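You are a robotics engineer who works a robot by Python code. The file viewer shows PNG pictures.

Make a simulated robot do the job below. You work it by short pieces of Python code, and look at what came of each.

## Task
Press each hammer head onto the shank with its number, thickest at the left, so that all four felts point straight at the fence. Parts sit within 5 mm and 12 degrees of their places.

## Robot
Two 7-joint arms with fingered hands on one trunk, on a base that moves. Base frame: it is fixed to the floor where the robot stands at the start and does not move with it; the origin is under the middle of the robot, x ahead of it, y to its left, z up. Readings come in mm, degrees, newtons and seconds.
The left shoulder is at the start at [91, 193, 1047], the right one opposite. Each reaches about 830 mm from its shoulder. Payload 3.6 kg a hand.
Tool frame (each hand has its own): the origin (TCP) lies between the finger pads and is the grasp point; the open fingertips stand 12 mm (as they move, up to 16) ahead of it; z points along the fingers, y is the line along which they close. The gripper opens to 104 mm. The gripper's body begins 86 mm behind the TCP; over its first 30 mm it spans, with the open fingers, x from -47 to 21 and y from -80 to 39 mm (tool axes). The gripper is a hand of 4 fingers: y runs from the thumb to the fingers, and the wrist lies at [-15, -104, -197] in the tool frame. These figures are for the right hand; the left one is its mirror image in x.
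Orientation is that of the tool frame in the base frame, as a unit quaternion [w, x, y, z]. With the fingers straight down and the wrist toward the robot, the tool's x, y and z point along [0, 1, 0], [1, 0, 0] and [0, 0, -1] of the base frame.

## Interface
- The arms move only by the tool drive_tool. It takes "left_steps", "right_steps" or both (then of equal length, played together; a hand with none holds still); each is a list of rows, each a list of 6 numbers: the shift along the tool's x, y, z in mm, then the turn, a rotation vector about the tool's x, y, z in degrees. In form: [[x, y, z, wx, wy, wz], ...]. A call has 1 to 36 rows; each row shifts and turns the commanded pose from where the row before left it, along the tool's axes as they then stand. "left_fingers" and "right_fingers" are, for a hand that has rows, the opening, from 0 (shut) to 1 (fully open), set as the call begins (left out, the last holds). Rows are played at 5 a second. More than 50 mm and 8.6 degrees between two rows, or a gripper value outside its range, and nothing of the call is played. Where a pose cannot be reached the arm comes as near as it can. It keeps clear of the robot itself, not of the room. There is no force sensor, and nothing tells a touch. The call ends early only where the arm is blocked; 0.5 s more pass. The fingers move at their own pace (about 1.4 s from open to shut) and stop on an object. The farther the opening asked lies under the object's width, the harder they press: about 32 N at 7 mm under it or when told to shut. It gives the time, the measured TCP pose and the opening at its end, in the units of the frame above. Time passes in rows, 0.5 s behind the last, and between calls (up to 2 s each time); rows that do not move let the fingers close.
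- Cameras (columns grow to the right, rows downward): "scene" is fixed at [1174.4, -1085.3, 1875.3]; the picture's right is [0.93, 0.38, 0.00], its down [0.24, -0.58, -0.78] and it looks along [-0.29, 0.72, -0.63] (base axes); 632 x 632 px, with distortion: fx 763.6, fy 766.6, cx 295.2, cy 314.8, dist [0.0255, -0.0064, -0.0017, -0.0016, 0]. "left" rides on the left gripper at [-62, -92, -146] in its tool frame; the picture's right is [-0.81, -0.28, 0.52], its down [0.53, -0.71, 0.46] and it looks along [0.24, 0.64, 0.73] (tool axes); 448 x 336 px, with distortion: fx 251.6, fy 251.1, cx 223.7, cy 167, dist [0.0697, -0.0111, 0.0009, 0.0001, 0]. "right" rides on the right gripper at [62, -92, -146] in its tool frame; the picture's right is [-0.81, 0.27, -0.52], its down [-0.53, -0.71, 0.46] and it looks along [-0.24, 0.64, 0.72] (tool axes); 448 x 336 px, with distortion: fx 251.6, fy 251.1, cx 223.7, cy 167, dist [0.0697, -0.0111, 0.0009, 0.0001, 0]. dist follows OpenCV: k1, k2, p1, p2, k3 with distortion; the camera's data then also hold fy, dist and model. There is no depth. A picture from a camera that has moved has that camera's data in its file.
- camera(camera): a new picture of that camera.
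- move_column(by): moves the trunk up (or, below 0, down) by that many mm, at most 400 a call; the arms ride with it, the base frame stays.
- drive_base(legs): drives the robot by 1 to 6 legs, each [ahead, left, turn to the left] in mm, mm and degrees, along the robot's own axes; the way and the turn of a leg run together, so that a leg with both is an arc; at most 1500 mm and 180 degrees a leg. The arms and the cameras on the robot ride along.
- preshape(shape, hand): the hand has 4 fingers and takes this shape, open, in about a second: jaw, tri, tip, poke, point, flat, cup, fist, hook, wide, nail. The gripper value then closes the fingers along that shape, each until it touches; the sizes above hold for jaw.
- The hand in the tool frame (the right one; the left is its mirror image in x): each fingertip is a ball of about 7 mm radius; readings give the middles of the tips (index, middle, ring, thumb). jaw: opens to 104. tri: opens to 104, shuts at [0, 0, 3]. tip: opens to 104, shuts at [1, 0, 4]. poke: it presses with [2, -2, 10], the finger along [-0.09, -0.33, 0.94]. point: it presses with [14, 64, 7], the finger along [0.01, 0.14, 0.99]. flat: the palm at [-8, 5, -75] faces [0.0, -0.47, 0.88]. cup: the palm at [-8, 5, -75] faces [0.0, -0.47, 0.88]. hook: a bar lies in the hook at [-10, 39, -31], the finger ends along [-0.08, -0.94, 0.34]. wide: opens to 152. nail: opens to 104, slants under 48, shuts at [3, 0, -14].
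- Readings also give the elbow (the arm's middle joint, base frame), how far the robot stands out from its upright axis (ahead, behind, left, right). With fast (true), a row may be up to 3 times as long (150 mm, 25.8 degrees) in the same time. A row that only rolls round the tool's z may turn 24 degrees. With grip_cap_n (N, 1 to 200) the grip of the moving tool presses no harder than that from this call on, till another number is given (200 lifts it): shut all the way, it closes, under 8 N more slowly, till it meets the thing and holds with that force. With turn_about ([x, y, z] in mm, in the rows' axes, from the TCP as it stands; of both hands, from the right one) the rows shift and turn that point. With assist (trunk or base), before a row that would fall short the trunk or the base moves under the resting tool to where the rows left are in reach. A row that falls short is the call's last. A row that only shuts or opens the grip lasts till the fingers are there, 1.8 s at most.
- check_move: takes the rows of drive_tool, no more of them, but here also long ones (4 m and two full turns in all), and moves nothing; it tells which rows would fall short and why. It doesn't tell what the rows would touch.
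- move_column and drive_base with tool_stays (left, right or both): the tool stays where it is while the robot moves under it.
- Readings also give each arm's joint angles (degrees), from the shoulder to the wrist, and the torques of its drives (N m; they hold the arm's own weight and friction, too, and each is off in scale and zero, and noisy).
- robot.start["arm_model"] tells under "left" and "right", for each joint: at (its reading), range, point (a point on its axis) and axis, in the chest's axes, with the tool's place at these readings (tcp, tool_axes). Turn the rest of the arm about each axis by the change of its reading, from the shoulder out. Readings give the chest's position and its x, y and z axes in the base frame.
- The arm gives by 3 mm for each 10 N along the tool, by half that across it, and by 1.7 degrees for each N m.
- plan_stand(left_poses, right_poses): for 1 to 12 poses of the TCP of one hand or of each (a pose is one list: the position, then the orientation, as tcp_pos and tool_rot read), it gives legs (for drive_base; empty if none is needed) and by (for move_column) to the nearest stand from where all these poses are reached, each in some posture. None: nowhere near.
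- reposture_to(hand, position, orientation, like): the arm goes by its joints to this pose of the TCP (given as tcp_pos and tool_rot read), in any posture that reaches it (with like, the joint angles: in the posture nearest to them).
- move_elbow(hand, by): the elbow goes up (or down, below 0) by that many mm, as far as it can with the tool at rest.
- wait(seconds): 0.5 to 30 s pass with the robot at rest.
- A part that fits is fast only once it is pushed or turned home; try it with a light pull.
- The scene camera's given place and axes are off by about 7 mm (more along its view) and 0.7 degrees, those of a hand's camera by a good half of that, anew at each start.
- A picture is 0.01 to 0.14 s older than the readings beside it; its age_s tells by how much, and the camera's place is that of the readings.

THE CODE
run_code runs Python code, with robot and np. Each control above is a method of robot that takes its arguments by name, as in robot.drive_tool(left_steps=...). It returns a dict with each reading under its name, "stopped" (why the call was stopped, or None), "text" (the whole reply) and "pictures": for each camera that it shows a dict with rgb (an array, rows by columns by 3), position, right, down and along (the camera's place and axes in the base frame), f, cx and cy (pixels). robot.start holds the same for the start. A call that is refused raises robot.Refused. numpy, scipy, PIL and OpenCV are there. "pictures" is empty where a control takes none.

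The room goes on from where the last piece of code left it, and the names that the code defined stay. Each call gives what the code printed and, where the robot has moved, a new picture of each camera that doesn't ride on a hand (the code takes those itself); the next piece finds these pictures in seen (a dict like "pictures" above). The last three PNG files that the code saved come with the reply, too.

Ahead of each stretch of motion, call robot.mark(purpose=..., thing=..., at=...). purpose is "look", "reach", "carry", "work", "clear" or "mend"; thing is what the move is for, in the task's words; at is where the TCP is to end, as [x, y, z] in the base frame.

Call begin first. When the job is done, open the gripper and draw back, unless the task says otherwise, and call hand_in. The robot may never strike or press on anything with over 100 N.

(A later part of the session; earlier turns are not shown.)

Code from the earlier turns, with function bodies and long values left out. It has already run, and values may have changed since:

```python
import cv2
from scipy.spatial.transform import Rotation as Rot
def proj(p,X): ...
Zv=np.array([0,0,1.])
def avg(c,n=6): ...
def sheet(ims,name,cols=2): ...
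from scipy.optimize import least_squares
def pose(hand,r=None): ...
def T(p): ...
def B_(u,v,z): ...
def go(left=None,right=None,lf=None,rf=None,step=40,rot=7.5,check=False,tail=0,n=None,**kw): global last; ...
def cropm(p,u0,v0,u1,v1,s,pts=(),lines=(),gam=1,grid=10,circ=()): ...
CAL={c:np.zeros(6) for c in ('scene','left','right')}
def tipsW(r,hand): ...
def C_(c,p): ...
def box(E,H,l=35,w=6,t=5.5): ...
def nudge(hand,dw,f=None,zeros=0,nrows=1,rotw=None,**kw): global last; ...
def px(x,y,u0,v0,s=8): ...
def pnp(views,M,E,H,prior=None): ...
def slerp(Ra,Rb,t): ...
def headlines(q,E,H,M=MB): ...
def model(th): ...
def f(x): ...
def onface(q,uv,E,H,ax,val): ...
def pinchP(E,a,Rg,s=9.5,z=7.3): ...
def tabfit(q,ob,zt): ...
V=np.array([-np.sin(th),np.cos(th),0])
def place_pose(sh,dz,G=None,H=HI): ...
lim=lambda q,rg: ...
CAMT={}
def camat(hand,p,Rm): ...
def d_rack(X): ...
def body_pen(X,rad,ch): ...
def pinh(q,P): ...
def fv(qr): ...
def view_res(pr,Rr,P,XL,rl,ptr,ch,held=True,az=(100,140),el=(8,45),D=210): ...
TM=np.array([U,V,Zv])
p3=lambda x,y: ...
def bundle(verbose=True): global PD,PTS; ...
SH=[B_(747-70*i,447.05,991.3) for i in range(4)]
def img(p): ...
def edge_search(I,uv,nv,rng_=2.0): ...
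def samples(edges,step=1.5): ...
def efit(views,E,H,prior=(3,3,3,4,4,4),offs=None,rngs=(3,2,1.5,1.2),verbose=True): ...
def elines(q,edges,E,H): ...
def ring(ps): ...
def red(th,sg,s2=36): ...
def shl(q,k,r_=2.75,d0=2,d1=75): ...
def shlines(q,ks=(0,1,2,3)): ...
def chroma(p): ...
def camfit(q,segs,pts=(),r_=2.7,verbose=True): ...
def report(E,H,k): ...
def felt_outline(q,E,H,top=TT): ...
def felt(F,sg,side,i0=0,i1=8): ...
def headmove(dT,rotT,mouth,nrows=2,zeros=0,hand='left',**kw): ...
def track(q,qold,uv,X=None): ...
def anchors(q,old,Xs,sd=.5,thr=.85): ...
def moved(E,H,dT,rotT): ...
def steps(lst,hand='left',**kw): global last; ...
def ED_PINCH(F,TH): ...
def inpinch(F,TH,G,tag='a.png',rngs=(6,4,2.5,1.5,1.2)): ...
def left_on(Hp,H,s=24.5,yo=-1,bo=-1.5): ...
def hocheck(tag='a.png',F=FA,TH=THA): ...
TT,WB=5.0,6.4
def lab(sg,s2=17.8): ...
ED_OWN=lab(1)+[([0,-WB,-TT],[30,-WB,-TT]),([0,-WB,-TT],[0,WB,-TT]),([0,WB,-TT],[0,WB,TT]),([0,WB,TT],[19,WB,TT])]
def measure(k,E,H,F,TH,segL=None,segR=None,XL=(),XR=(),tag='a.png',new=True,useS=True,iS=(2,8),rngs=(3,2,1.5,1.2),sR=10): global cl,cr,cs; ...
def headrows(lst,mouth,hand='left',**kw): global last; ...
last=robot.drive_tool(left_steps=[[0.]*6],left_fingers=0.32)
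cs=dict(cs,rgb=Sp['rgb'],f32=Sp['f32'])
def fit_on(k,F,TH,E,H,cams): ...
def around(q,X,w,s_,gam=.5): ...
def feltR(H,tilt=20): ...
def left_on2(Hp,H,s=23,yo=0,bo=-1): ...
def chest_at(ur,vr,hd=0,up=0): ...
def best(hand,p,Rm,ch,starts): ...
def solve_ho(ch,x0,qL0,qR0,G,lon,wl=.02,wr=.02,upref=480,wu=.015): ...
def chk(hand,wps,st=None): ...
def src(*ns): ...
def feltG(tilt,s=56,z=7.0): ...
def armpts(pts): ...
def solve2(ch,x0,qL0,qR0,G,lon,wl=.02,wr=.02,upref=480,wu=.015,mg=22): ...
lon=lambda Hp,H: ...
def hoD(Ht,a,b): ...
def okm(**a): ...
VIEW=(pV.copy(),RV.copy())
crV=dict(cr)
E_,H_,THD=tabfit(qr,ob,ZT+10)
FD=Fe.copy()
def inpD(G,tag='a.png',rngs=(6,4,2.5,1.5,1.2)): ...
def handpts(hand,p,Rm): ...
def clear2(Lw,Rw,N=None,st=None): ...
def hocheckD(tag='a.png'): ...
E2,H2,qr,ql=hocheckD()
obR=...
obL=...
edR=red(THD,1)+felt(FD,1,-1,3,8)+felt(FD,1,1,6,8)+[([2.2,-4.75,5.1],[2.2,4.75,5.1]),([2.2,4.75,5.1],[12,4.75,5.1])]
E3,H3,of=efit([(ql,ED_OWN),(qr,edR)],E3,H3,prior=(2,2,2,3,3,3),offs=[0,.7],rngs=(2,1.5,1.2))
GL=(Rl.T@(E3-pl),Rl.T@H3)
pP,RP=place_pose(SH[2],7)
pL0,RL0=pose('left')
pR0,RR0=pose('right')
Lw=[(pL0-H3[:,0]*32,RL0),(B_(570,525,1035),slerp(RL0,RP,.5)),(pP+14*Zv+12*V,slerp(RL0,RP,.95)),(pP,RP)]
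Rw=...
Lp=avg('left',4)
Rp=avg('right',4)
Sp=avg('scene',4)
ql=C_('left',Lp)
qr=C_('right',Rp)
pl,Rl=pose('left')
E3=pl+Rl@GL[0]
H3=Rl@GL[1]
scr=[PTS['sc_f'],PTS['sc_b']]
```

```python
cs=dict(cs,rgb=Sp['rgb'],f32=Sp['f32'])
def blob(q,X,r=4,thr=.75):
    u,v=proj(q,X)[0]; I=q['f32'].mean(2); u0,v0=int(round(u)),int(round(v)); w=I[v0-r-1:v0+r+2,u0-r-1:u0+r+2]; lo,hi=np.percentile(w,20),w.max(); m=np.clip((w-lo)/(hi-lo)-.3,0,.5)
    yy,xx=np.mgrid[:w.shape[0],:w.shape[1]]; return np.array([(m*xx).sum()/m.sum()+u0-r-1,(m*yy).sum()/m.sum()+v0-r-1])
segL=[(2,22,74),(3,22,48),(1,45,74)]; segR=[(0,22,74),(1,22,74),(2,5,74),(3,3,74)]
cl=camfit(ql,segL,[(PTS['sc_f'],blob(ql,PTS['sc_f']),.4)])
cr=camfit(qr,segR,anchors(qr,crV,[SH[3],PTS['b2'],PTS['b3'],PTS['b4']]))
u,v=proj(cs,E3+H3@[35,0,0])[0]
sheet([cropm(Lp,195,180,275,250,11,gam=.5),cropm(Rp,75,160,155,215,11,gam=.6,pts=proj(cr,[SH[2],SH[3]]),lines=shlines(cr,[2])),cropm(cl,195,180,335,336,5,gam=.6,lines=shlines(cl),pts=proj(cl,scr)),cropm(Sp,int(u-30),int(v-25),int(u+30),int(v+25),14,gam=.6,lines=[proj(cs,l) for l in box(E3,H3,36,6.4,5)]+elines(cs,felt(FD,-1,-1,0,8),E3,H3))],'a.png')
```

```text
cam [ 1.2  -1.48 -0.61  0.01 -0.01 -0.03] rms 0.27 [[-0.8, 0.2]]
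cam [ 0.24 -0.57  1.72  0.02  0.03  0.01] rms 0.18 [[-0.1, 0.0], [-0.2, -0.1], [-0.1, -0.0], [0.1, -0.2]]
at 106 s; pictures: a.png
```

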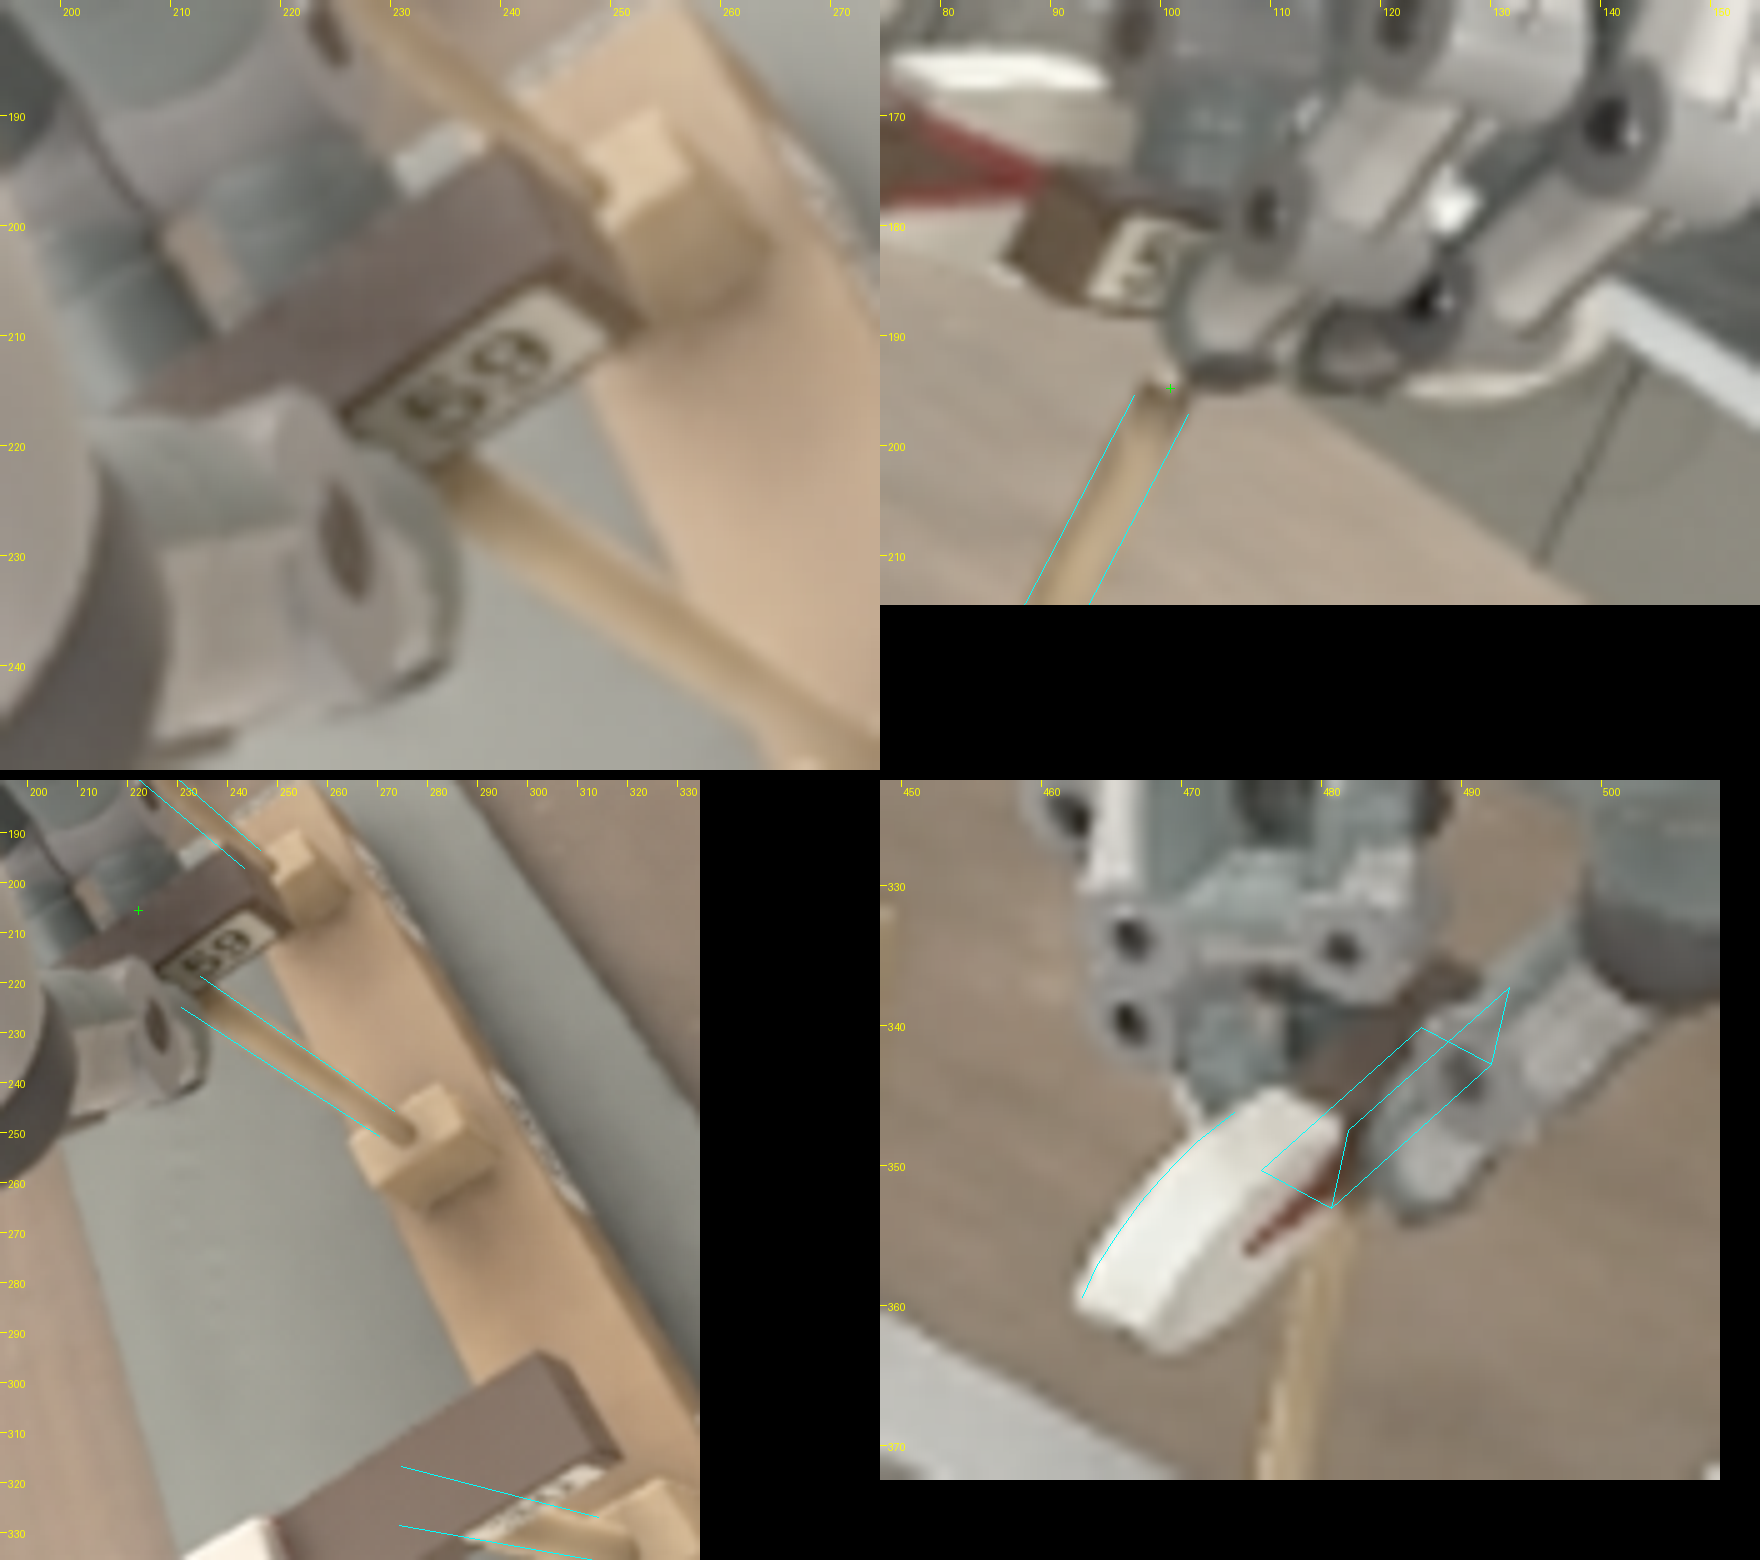

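```python
segL=[(2,22,74),(3,22,66)]
cl=camfit(ql,segL,[(PTS['sc_f'],blob(ql,PTS['sc_f']),.4)])
M=model(THD); M['m2']=np.array([2.2,-4.75,-5.1]); M['m3']=np.array([2.2,4.75,-5.1])
obL={k:px(*v,195,180,11) for k,v in dict(l2=(543,283),l3=(613,337),l1=(346,422),te1l=(497,143),te2=(645,325)).items()}
obR={k:px(v[0]-880,v[1],75,160,11) for k,v in dict(m2=(1135,214),m3=(1089,300),te2=(1003,259)).items()}
E3,H3=pnp([(cl,obL),(cr,obR)],M,E3,H3,prior=(5,5,5,3,3,3)); report(E3,H3,2)
def measure2(k,E,H,F,TH,segL=None,segR=None,XR=(),tag='a.png',new=True,rngs=(3,2,1.5,1.2),sR=8,fr=(3,6),iS=(1,8),scr=True):
    global cl,cr,cs
    if new:
        Lp=avg('left',4);Rp=avg('right',4);Sp=avg('scene',4); ql=C_('left',Lp); qr=dict(cr,rgb=Rp['rgb'],f32=Rp['f32'])
        cl=camfit(ql,segL,[(PTS[s],blob(ql,PTS[s]),.4) for s in(['sc_f'] if scr is True else scr)]); cr=camfit(qr,segR,anchors(qr,cr,XR)); cs=dict(cs,rgb=Sp['rgb'],f32=Sp['f32'])
    ES=lab(-1,sR)+[([0,-WB,TT],[0,WB,TT]),([0,WB,TT],[0,WB,-TT]),([0,WB,-TT],[sR,WB,-TT])]+felt(F,-1,1,*fr); EC=felt(F,-1,-1,*iS)+felt(F,1,1,1,4)+red(TH,1,46)[1:]
    vs=[(cl,ED_OWN),(cr,ES),(cs,EC)]
    E2,H2,of=efit(vs,E,H,prior=(2,2,2,2,2,2),offs=[0,0,.5],rngs=rngs); d=report(E2,H2,k)
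    ims=[]
    for (q,ed),o,(w,hh,s_) in zip(vs,of,[(80,60,9),(80,55,9),(60,45,12)]):
        u,v=proj(q,E2+H2@[22 if q is cl else 36,5,0])[0]; u0,v0=max(0,int(u-w/2)),max(0,int(v-hh/2))
        ims.append(cropm(q,u0,v0,u0+w,v0+hh,s_,lines=elines(q,ed,E2+o,H2)+shlines(q,[k]),pts=proj(q,[SH[k],E2+H2@[22,WB,0]]),gam=.6))
    sheet(ims,tag)
    return E2,H2,d
E3,H3,d=measure2(2,E3,H3,FD,THD,new=False,rngs=(2,1.5,1.2))
pl,Rl=pose('left'); dcam=cl['position']-ql['position']; print('E in tool',Rl.T@(E3-pl-dcam),'tips',(tipsW(last,'left')[[0,1,3]]+dcam-E3)@H3)
```

```text
cam [ 0.59 -1.74  0.96  0.   -0.01 -0.03] rms 0.16 [[-0.2, 0.3]]
rms px 0.50 sd [0.2  0.13 0.24] [1.36 1.44 1.5 ]
bore mouth - shank top (u,v,z): [ 2.69 -1.26  8.89]  turn needed (about u,v,z): [ 1.9  -2.68 -2.38]
rms 0.22 shift [-0.2   0.59 -0.6 ] rot [1.19 1.9  0.85] sd [0.2  0.11 0.23] [0.64 1.   0.55] offs [ 0.    0.   -0.   -0.   -0.    0.   -0.44 -0.06 -0.02]
bore mouth - shank top (u,v,z): [ 2.18 -1.    8.31]  turn needed (about u,v,z): [ 1.07 -1.48 -0.48]
E in tool [-22.18  -0.07   0.81] tips [[ 15.     2.98 -10.96]
 [ 31.31   3.05 -12.74]
 [ 23.16   1.35   7.07]]
at 106 s; pictures: a.png
```

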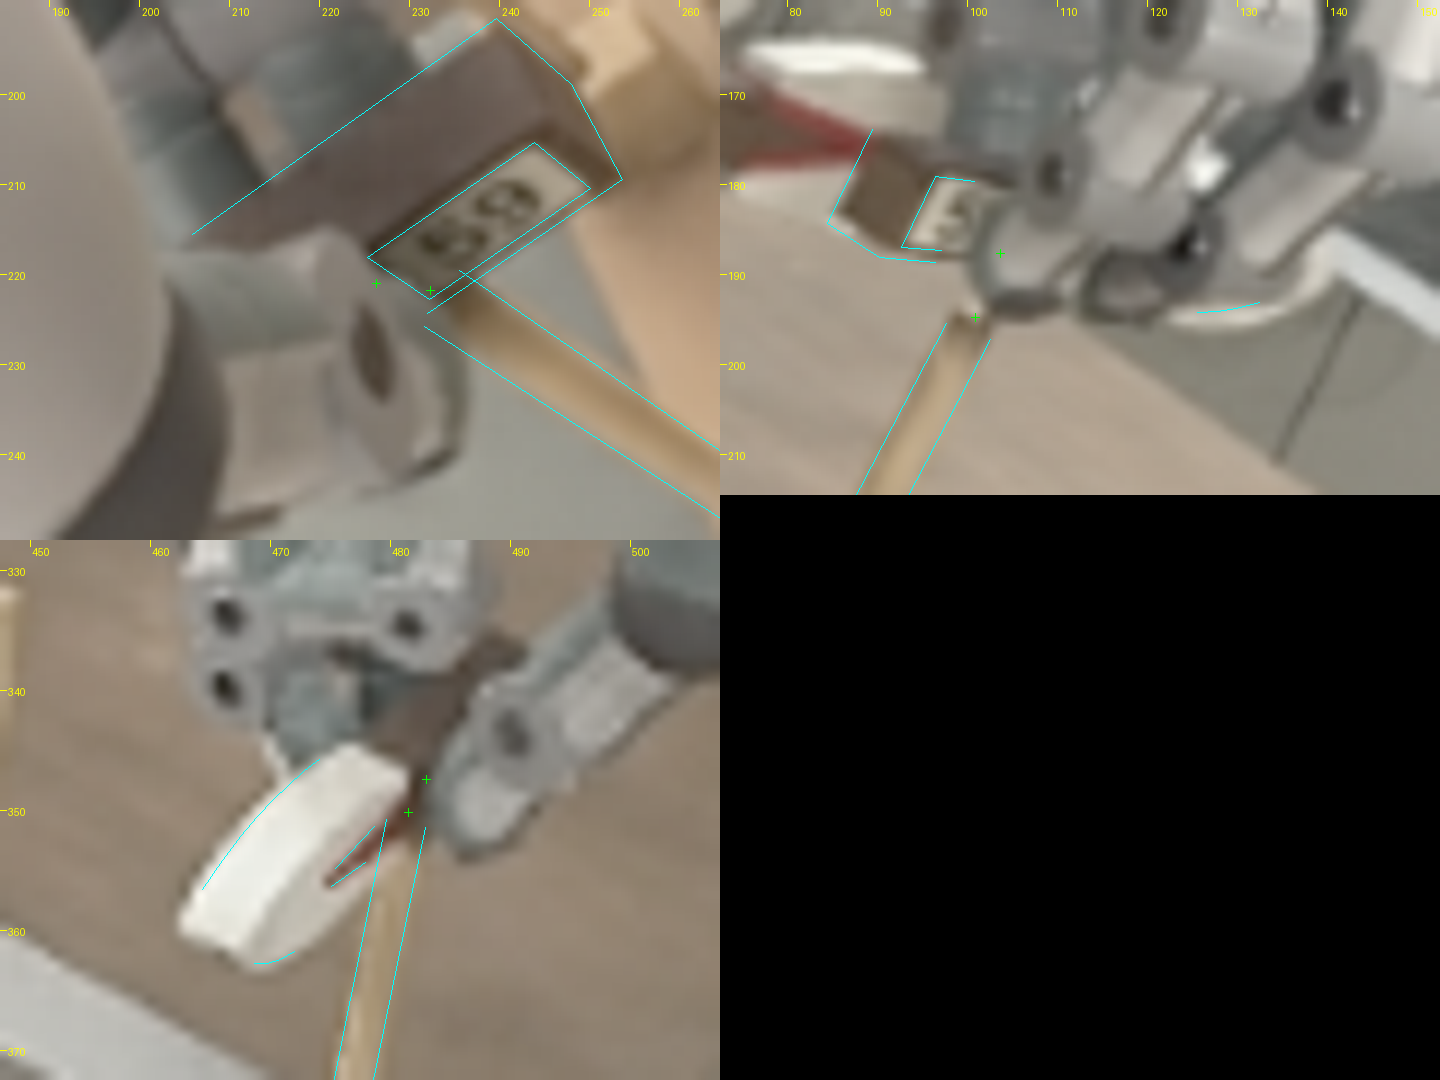

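```python
def toolof(hand,q):
    t,M,base=CAMT[hand]; Rm=np.array([q['right'],q['down'],q['along']]).T@M.T; return q['position']-Rm@t,Rm
Lp=avg('left',1); ql=C_('left',Lp); p_,R_=toolof('left',ql); print('picture TCP',T(p_),'last',T(pl))
def tipsrep(E,H):
    p_,R_=toolof('left',cl); X=p_+np.array(last['left_fingertips'])@R_.T; print('E in tool',R_.T@(E-p_),'tips',((X[[0,1,3]]-E)@H).round(1).tolist())
tipsrep(E3,H3)
```

```text
picture TCP [ 611.29  444.88 1006.75] last [ 609.05  444.77 1006.9 ]
E in tool [-21.91   2.15   0.82] tips [[14.9, 3.1, -8.7], [31.2, 3.2, -10.5], [23.1, 1.4, 9.3]]
at 106 s; pictures: none, as the robot has not moved
```

```python
print(CAMT['left'][0],CAL['left']); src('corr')
print('raw cam in last tool',Rl.T@(Lp['position']-pl),'cal cam in last tool',Rl.T@(ql['position']-pl))
print(np.degrees(Rot.from_matrix(R_@Rl.T).as_rotvec()))
print('GL proj',proj(ql,[pl+Rl@(GL[0]+GL[1]@M['l2'])]),'fit proj',proj(cl,[E3+H3@M['l2']]))
print('camat proj',proj(camat('left',pl,Rl),[pl+Rl@(GL[0]+GL[1]@M['l2'])]))
r_=robot.camera(camera='left'); print({k:v for k,v in r_.items() if k!='pictures'})
```

```text
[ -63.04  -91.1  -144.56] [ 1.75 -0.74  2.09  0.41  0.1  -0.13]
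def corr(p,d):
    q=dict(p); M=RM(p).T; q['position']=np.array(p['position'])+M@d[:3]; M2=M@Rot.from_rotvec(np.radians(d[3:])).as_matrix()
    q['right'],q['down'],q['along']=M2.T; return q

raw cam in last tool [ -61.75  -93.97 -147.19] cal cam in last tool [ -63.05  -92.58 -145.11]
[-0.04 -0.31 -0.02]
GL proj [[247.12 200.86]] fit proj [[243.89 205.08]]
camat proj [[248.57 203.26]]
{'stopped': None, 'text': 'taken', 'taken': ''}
at 106 s; pictures: none, as the robot has not moved
```

```python
p_,R_=toolof('left',cl); X=p_+np.array(last['left_fingertips'])@R_.T
def circs(q,X,r=7): return [(uv,q['f']*r/((x-q['position'])@q['along'])) for uv,x in zip(proj(q,X),X)]
u,v=proj(cs,E3+H3@[25,0,0])[0]
sheet([cropm(cr,75,160,155,215,11,gam=.6,circ=circs(cr,X[[0,1]]),lines=[proj(cr,[E3+H3@np.array(x) for x in([0,-WB,-TT],[36,-WB,-TT],[36,WB,-TT],[0,WB,-TT],[0,-WB,-TT])])]),cropm(cs,int(u-25),int(v-20),int(u+25),int(v+20),15,gam=.6,circ=circs(cs,X[[3,1]]),lines=[proj(cs,[E3+H3@np.array(x) for x in([0,-WB,TT],[36,-WB,TT],[36,WB,TT],[0,WB,TT],[0,-WB,TT])])]),cropm(cl,195,180,275,250,11,gam=.6,circ=circs(cl,X[[0,1,3]]))],'a.png')
```

```text
at 106 s; pictures: a.png
```

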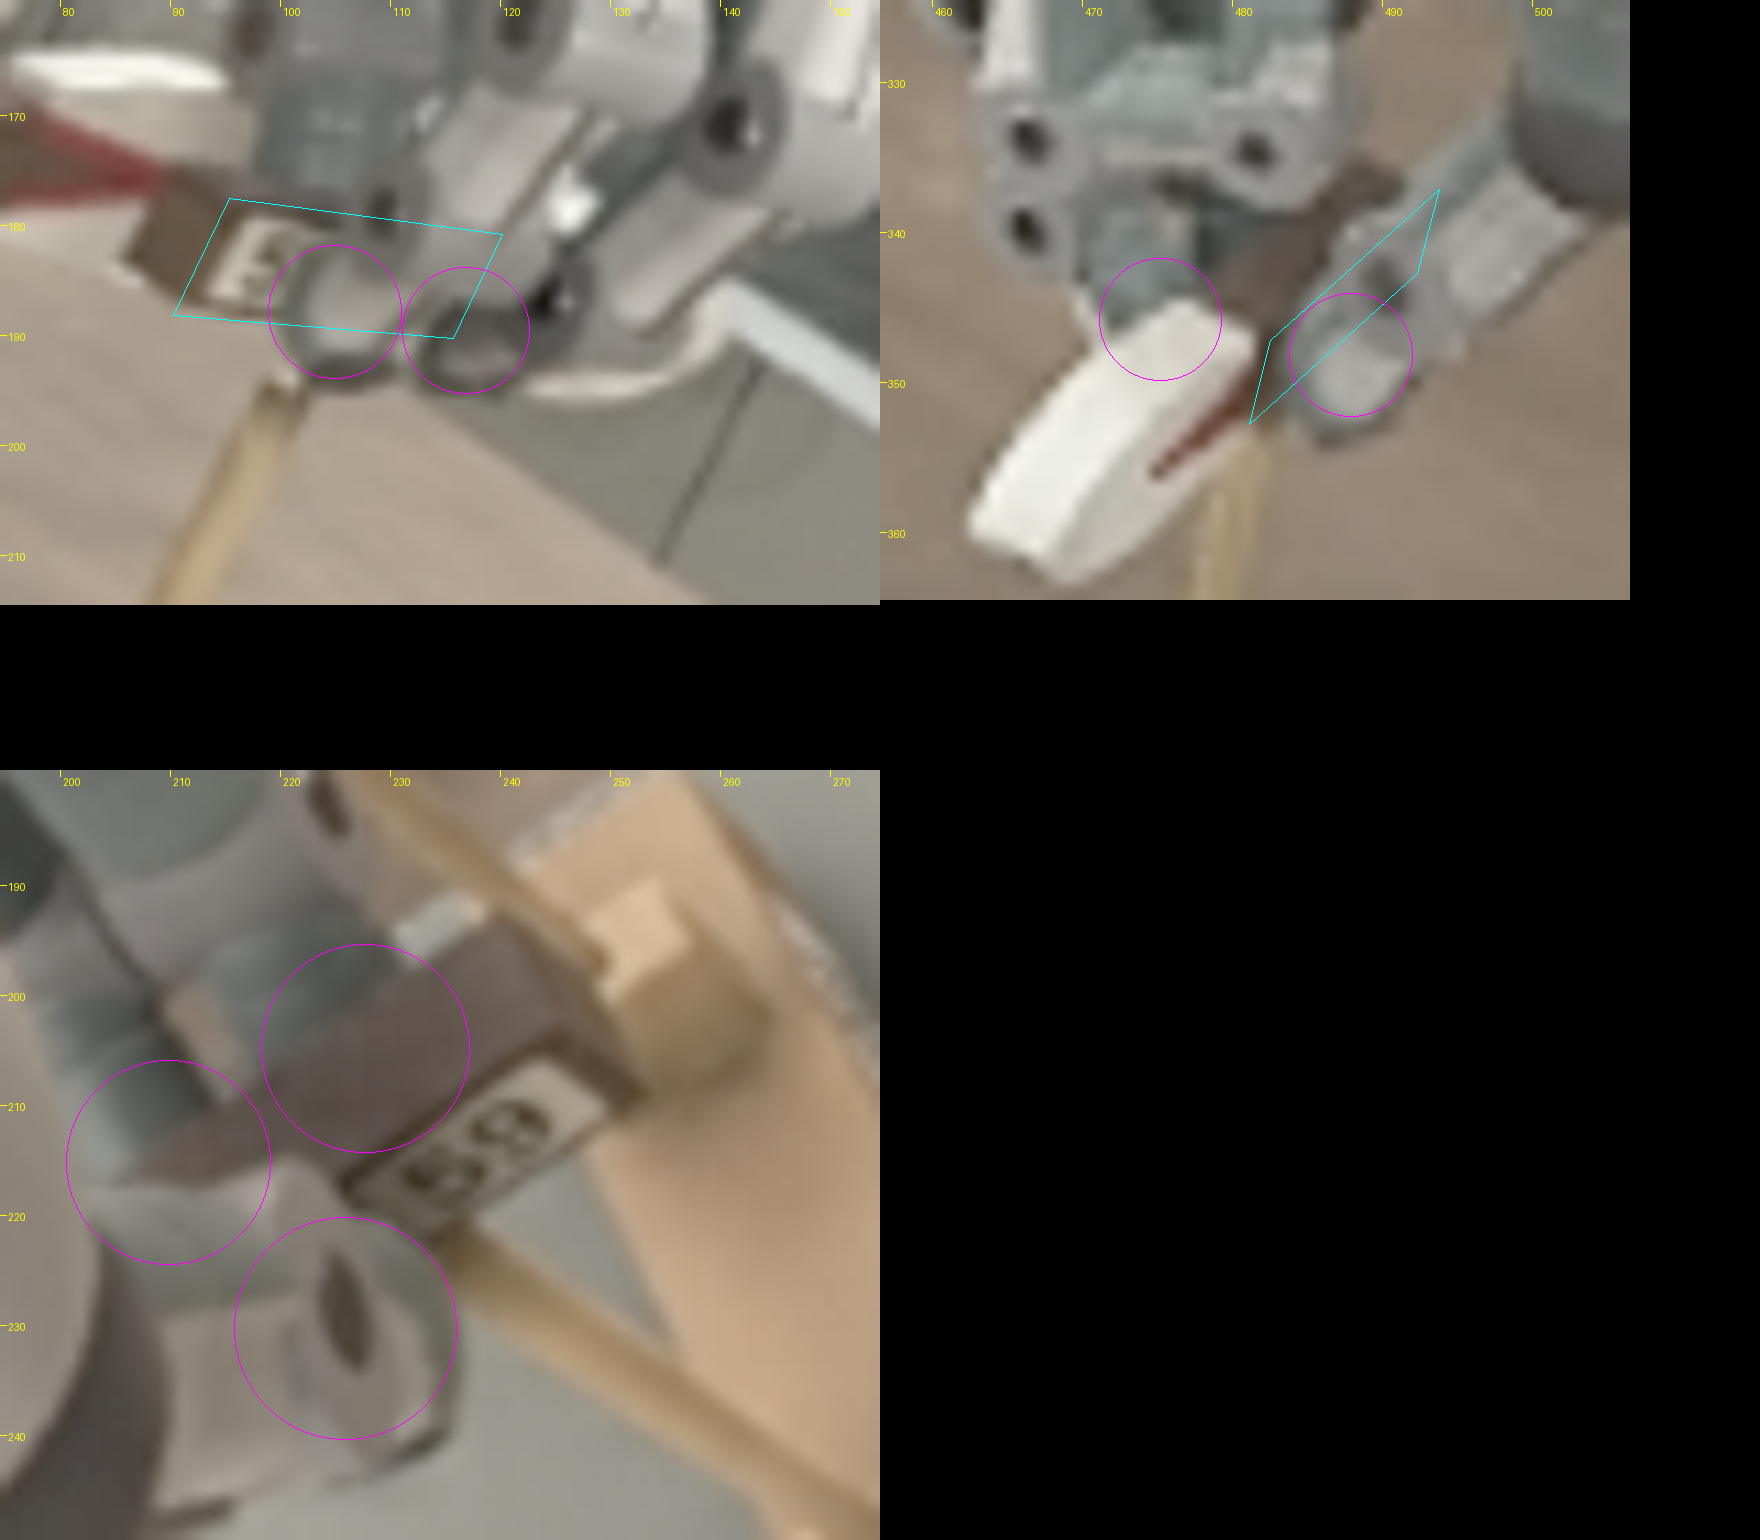

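```python
robot.mark(purpose='work',thing='hammer head 59',at=[float(x) for x in pose('left')[0]-np.array([0,0,18])])
m=E3+H3@[22,WB,0]
headrows([(-2.15,1.0,-3,1.07,-1.48,-.48),(0,0,-3.3),(0,0,-3),(0,0,-2.4)],m)
Ee,He=moved(E3,H3,(-2.15,1.0,-10.6),(1.07,-1.48,-.48))
XR=[SH[3],PTS['b2'],PTS['b3'],PTS['b4']]; segL=[(2,28,74),(3,26,62)]; segR=[(0,22,74),(1,22,74),(2,18,74),(3,3,74)]
E4,H4,d=measure2(2,Ee,He,FD,THD,segL,segR,XR); tipsrep(E4,H4)
```

```text
t 107.1 stopped None [608.79 445.74 995.8 ] moved [ -0.26   0.97 -11.1 ] gap 4.1 tips [[-6.3, 9.5, 4.0], [10.1, 9.9, 4.0], [24.7, -4.1, -66.0], [0.3, -9.1, 1.8]] tq [15.27, -1.11, 6.15, 1.26, 0.2, 0.36, 0.19]
cam [ 0.43 -1.64  0.69  0.   -0.01 -0.01] rms 0.16 [[-0.2, 0.2]]
cam [-0.16 -0.48 -0.07  0.01 -0.    0.04] rms 0.17 [[0.2, -0.2], [-0.5, 0.1], [0.3, 0.1]]
rms 0.28 shift [-0.08  0.55  0.32] rot [1.06 1.56 1.42] sd [0.22 0.14 0.27] [0.74 0.93 0.57] offs [ 0.    0.   -0.   -0.   -0.    0.   -0.73  0.09  0.16]
bore mouth - shank top (u,v,z): [ 0.47  0.24 -2.83]  turn needed (about u,v,z): [-1.42  1.06  1.56]
E in tool [-21.03   2.58   1.79] tips [[14.4, 1.6, -7.8], [30.7, 1.1, -9.2], [22.0, -0.0, 10.4]]
at 107 s; pictures: scene, a.png
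```

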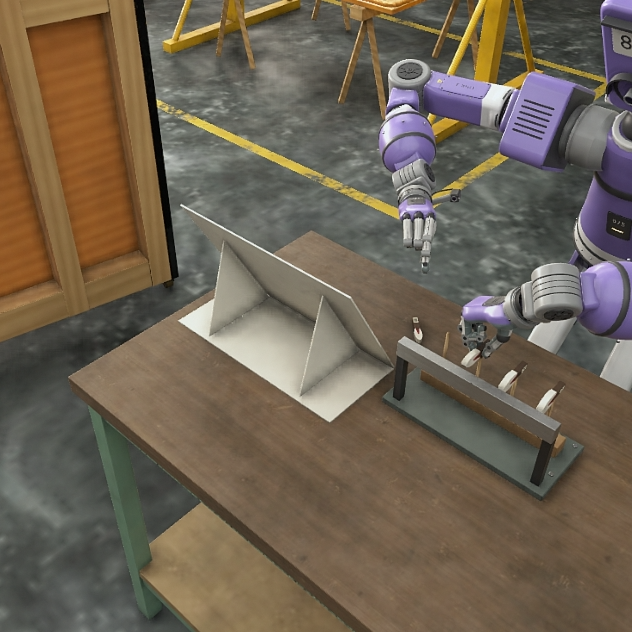

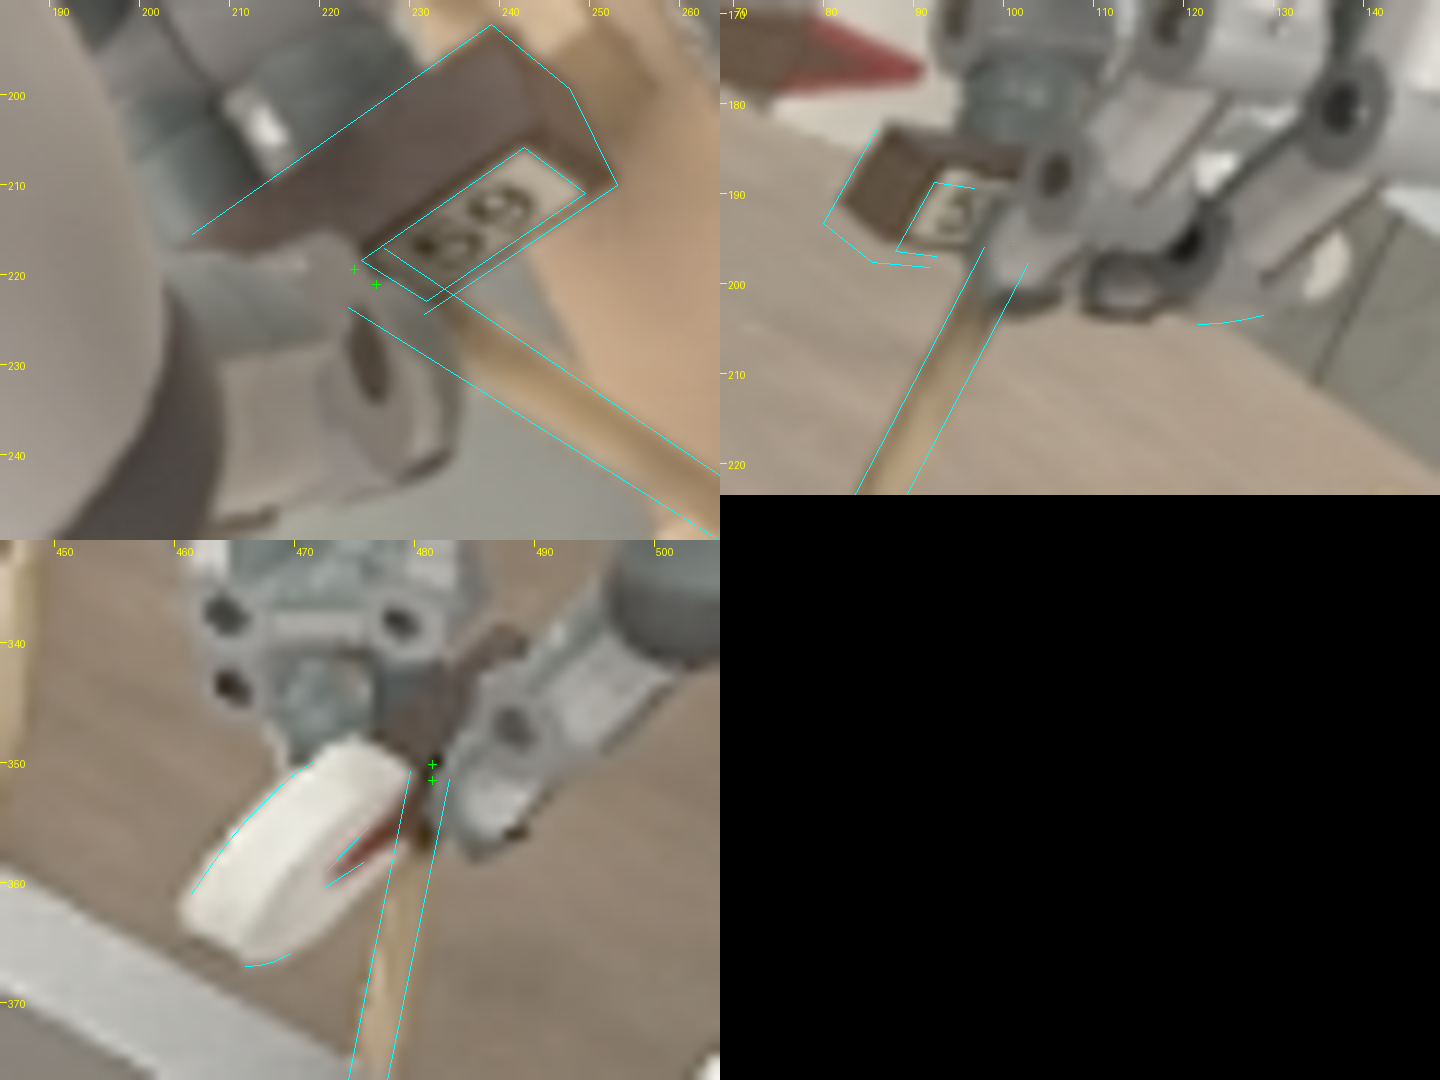

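```python
obL={k:px(*v,185,190,9) for k,v in dict(l2=(524,148),l3=(586,193),l1=(363,260),te1l=(492,27)).items()}
obR={k:px(v[0]-720,v[1],69,169,9) for k,v in dict(m2=(957,167),m3=(912,244),te2=(840,199)).items()}
E4,H4=pnp([(cl,obL),(cr,obR)],M,Ee,He,prior=(5,5,5,1.5,1.5,1.5)); report(E4,H4,2)
E4,H4,d=measure2(2,E4,H4,FD,THD,new=False,rngs=(1.5,1.2),fr=(4,6)); tipsrep(E4,H4)
print('cam-based TCP',T(toolof('left',cl)[0]),'before',T(p_))
```

```text
rms px 0.79 sd [0.27 0.16 0.28] [1.25 1.4  1.2 ]
bore mouth - shank top (u,v,z): [ 1.79 -0.18 -0.61]  turn needed (about u,v,z): [ 1.07 -0.73 -0.99]
rms 0.29 shift [-0.09  1.19 -0.8 ] rot [0.93 1.07 1.01] sd [0.34 0.19 0.44] [1.03 0.94 0.92] offs [ 0.    0.   -0.   -0.   -0.    0.   -0.88  0.07  0.13]
bore mouth - shank top (u,v,z): [ 1.08 -0.01 -1.79]  turn needed (about u,v,z): [0.06 0.21 0.08]
E in tool [-20.97   2.44   1.32] tips [[14.0, 2.5, -8.3], [30.3, 2.5, -10.1], [22.1, 0.8, 9.7]]
cam-based TCP [608.79 447.94 997.11] before [ 609.67  446.17 1006.63]
at 107 s; pictures: a.png
```

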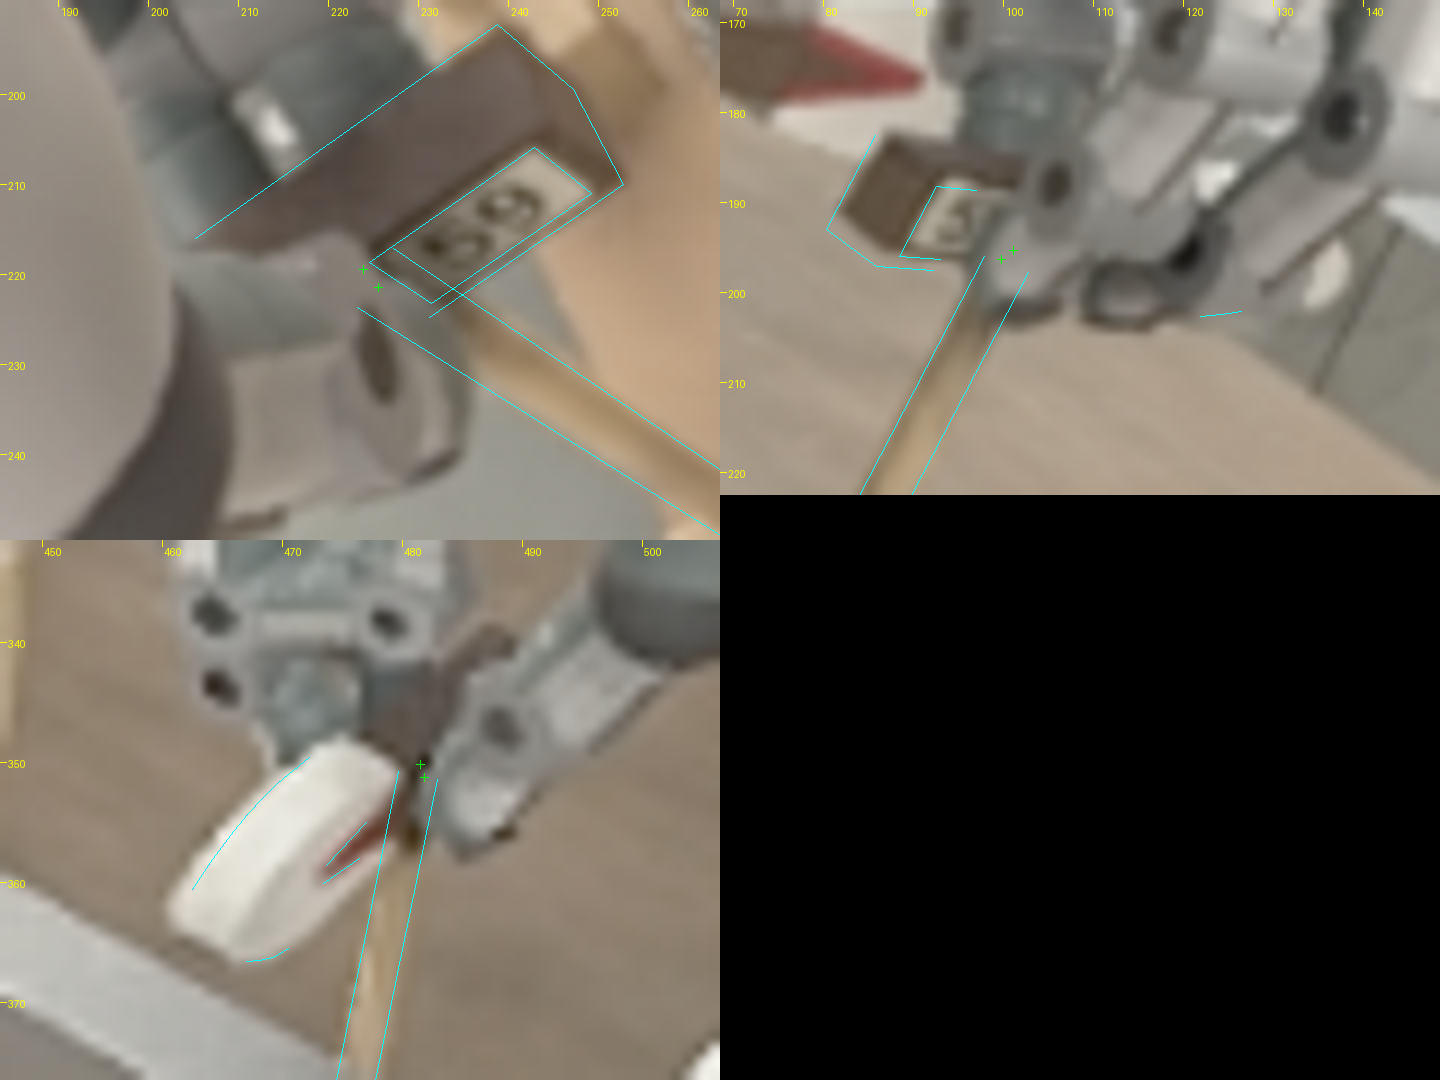

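```python
cr0=camfit(qr,[(0,22,74),(1,22,74),(2,5,74),(3,3,74)],anchors(qr,crV,[SH[3],PTS['b2'],PTS['b3'],PTS['b4']]))
for uv in [(142.5,224),(106,293),(67,256),(35,226),(27,149),(62,155),(58,171),(38,288),(176,195),(15,214),(200,245),(160,130)]:
    uv2,sc=track(cr,qr,uv); print(uv,(uv2-uv).round(2),round(float(sc),2))
print('cr0',cr0['position'],'cr',cr['position'],cr['along']-cr0['along'])
sheet([cropm(qr,78,168,108,204,24,gam=.6,grid=5),cropm(cr,78,168,108,204,24,gam=.6,grid=5)],'a.png')
```

```text
cam [ 0.24 -0.57  1.72  0.02  0.03  0.01] rms 0.18 [[-0.1, 0.0], [-0.2, -0.1], [-0.1, -0.0], [0.1, -0.2]]
(142.5, 224) [0.  0.5] 0.84
(106, 293) [0.  0.5] 0.9
(67, 256) [0.75 0.5 ] 0.94
(35, 226) [0.   0.75] 0.95
(27, 149) [0.25 0.25] 0.97
(62, 155) [0.25 0.5 ] 0.99
(58, 171) [0.25 0.5 ] 0.9
(38, 288) [0.25 0.5 ] 0.98
(176, 195) [0. 0.] 0.99
(15, 214) [0.   0.25] 0.95
(200, 245) [ 2.25 -3.75] 0.95
(160, 130) [-4.   -3.75] 0.64
cr0 [ 971.07  233.62 1087.39] cr [ 971.42  233.7  1087.75] [0. 0. 0.]
at 107 s; pictures: a.png
```

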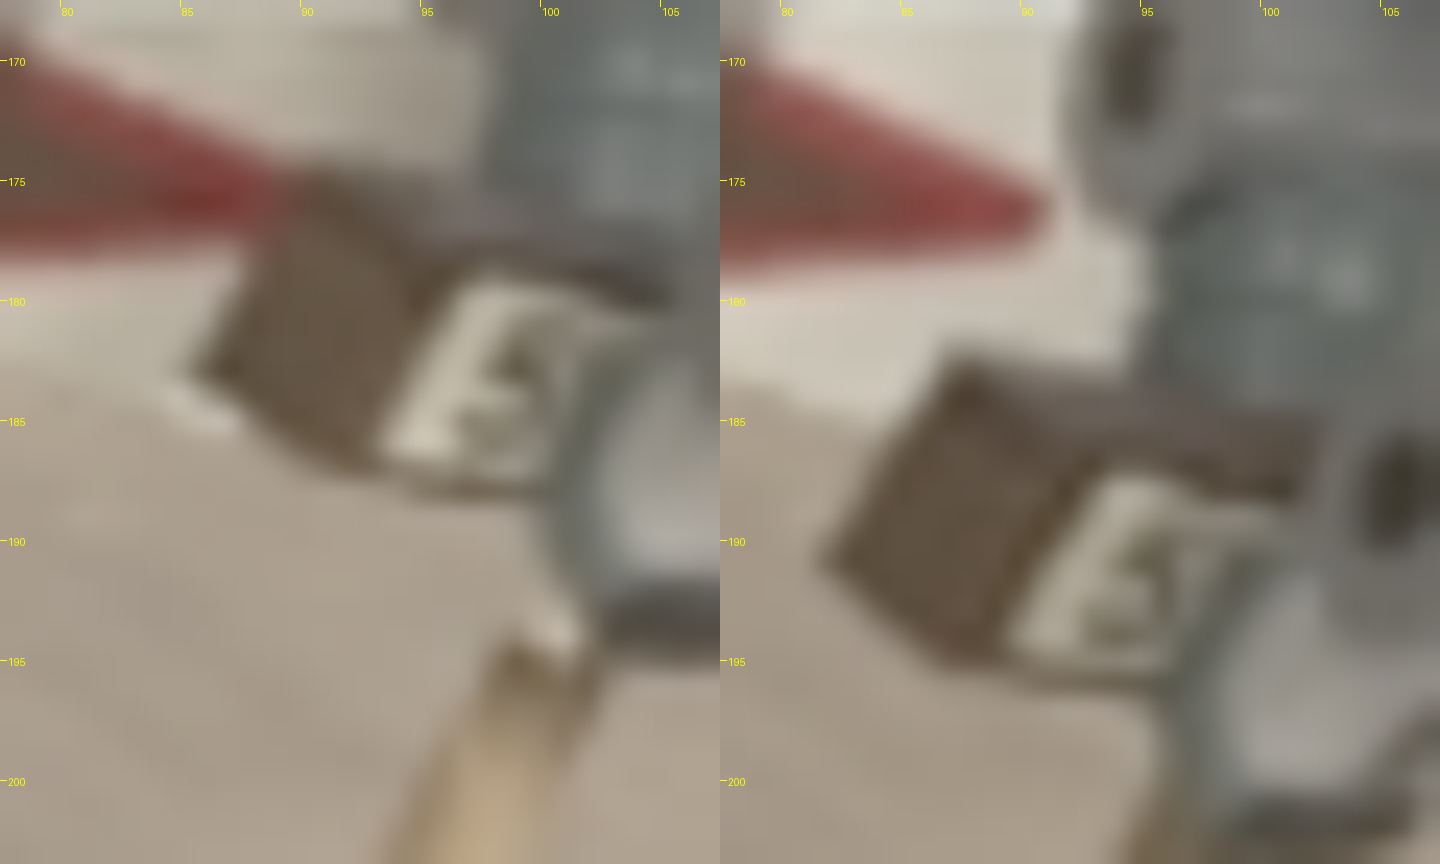

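```python
cl0=camfit(ql,[(2,22,74),(3,22,66)],[(PTS['sc_f'],blob(ql,PTS['sc_f']),.4)]); cs0=dict(cs,rgb=Sp['rgb'],f32=Sp['f32'])
def ecc(q0,q1,c0,c1,w,hh):
    g=lambda p:p['f32'].mean(2).astype(np.float32)
    t=cv2.getRectSubPix(g(q0),(w,hh),tuple(map(float,c0))); bestv=None
    def f(d):
        x=cv2.getRectSubPix(g(q1),(w,hh),(float(c1[0]+d[0]),float(c1[1]+d[1]))); x=(x-x.mean())/x.std(); return (x-(t-t.mean())/t.std()).ravel()
    gr=[(np.sum(f((a,b))**2),a,b) for a in np.arange(-2,2.01,.1) for b in np.arange(-2,2.01,.1)]; s,a,b=min(gr)
    return np.array(c1)+[a,b],1-s/(2*w*hh)
trk=[(cl0,cl,[8,0,5],(0,0),13,11),(cl0,cl,[2,-4,2],(-1,.6),11,11),(cr0,cr,[2,1,-5],(-4,8),9,9),(cr0,cr,[0,4,0],(-4,8),7,7),(cs0,cs,[52,0,5],(-2,3),7,7),(cs0,cs,[72,0,0],(-2,3),11,11),(cs0,cs,[42,-8,0],(-2,3),9,9)]
obs=[]
for q0,q1,X,dd,w,hh in trk:
    c0=proj(q0,E3+H3@np.array(X,float))[0]; c1,sc=ecc(q0,q1,c0,c0+dd,w,hh); obs.append((q1,np.array(X,float),c1)); print(X,(c1-c0).round(2),round(float(sc),3))
def fitd(sel):
    def f(x):
        E,H=moved(E3,H3,x[:3],x[3:]); return np.concatenate([(proj(q,E+H@X)[0]-c)/.2 for i,(q,X,c) in enumerate(obs) if i in sel]+[(x[3:]-[1.07,-1.48,-.48])/1.])
    s=least_squares(f,np.array([-2,1,-10,1,-1.5,-.5])); print(sel,s.x.round(2),'rms',np.sqrt((s.fun[:-3]**2).mean())*.2)
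fitd(range(7)); fitd([0,1,2,3]); fitd([2,3,4,5,6])
print('left cam shift',TM@(cl['position']-cl0['position']))
```

```text
cam [ 0.61 -1.78  1.08 -0.01 -0.02 -0.02] rms 0.20 [[-0.1, 0.3]]
[8, 0, 5] [-0.6  0.3] 0.976
[2, -4, 2] [-0.7  0.1] 0.975
[2, 1, -5] [-3.6  8.1] 0.985
[0, 4, 0] [-3.9  8.2] 0.984
[52, 0, 5] [-1.2  3.2] 0.981
[72, 0, 0] [-1.9  3.4] 0.98
[42, -8, 0] [-1.9  3.6] 0.988
range(0, 7) [-1.35  1.28 -9.38  0.9  -0.28 -1.23] rms 0.2789401445416311
[0, 1, 2, 3] [-0.49  1.22 -9.2   0.67 -0.25  1.05] rms 0.1621124487915522
[2, 3, 4, 5, 6] [-1.43  1.18 -9.15  1.16 -1.58 -0.93] rms 0.20142481642526416
left cam shift [-3.86 -1.07 -6.14]
at 107 s; pictures: none, as the robot has not moved
```

```python
E4,H4=moved(E3,H3,(-1.2,1.25,-9.2),(.9,-.5,-.6)); m=E4+H4@[22,WB,0]
prev=(dict(cl),dict(cr),dict(cs),E4,H4)
headrows([(-1.8,-.1,0),(0,0,-.8)],m)
def snap(segL,segR,XR,scr=('sc_f',)):
    global cl,cr,cs
    Lp=avg('left',4);Rp=avg('right',4);Sp=avg('scene',4); ql=C_('left',Lp); qr=dict(cr,rgb=Rp['rgb'],f32=Rp['f32'])
    cl=camfit(ql,segL,[(PTS[s],blob(ql,PTS[s]),.4) for s in scr]); cr=camfit(qr,segR,anchors(qr,cr,XR,thr=.75)); cs=dict(cs,rgb=Sp['rgb'],f32=Sp['f32'])
def diffm(k,prev,guess,rot=(0,0,0),rsd=1.2,TR=None):
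    l0,r0,s0,E0,H0=prev; Eg,Hg=moved(E0,H0,guess,rot); obs=[]
    for q0,q1,X,w in TR or [(l0,cl,[8,0,5],11),(l0,cl,[2,-4,2],11),(r0,cr,[2,1,-5],9),(r0,cr,[0,4,0],7),(s0,cs,[52,0,5],7),(s0,cs,[70,0,0],11),(s0,cs,[42,-8,0],9)]:
        X=np.array(X,float); c0=proj(q0,E0+H0@X)[0]; c1,sc=ecc(q0,q1,c0,c0 if q1 is cl else proj(q1,Eg+Hg@X)[0],w,w); print((c1-c0).round(1),round(float(sc),2),end=' ')
        if sc>.85: obs.append((q1,X,c1))
    def f(x):
        E,H=moved(E0,H0,x[:3],x[3:]); return np.concatenate([(proj(q,E+H@X)[0]-c)/.2 for q,X,c in obs]+[(x[3:]-rot)/rsd])
    s=least_squares(f,np.r_[guess,rot].astype(float)); print('\nshift',s.x.round(2),'rms %.2f'%(np.sqrt((s.fun[:-3]**2).mean())*.2))
    E,H=moved(E0,H0,s.x[:3],s.x[3:]); report(E,H,k); ims=[]
    for q,ed,(w,hh,s_) in zip((cl,cr,cs),(ED_OWN,lab(-1,8)+[([0,-WB,TT],[0,WB,TT]),([0,WB,TT],[0,WB,-TT])],felt(FX,-1,-1,0,8)+red(THX,1,46)),[(80,60,9),(80,55,9),(60,45,12)]):
        u,v=proj(q,E+H@[22 if q is cl else 36,5,0])[0]; u0,v0=max(0,int(u-w/2)),max(0,int(v-hh/2))
        ims.append(cropm(q,u0,v0,u0+w,v0+hh,s_,lines=elines(q,ed,E,H)+shlines(q,[k]),gam=.6))
    sheet(ims,'a.png'); return E,H
FX,THX=FD,THD
snap(segL,segR,XR); E5,H5=diffm(2,prev,(-1.2,0,-1.5))
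```

```text
t 107.6 stopped None [606.94 446.1  997.2 ] moved [-1.85  0.37  1.4 ] gap 4.2 tips [[-6.8, 8.7, 3.3], [10.1, 9.9, 4.0], [24.7, -4.1, -66.0], [0.3, -9.1, 1.8]] tq [15.36, -2.91, 6.22, 1.29, 0.28, 1.0, 0.16]
cam [ 0.33 -0.71  0.69 -0.01 -0.02 -0.01] rms 0.14 [[-0.2, 0.3]]
cam [-0.41 -0.19  0.1  -0.02 -0.01  0.02] rms 0.14 [[0.2, -0.1], [-0.1, 0.1], [-0.1, 0.1], [-0.0, -0.1]]
[-0.2  0. ] 0.99 [-0.3  0. ] 0.99 [0.5 0.4] 0.96 [0.4 0.2] 1.0 [-0.6  0.6] 0.99 [-0.4  0.6] 0.98 [-0.2  0.4] 0.99 
shift [-0.11 -0.27 -0.44  1.28 -1.18 -0.29] rms 0.18
bore mouth - shank top (u,v,z): [ 0.87 -0.02 -1.33]  turn needed (about u,v,z): [-1.12  0.2   0.4 ]
at 108 s; pictures: scene, a.png
```

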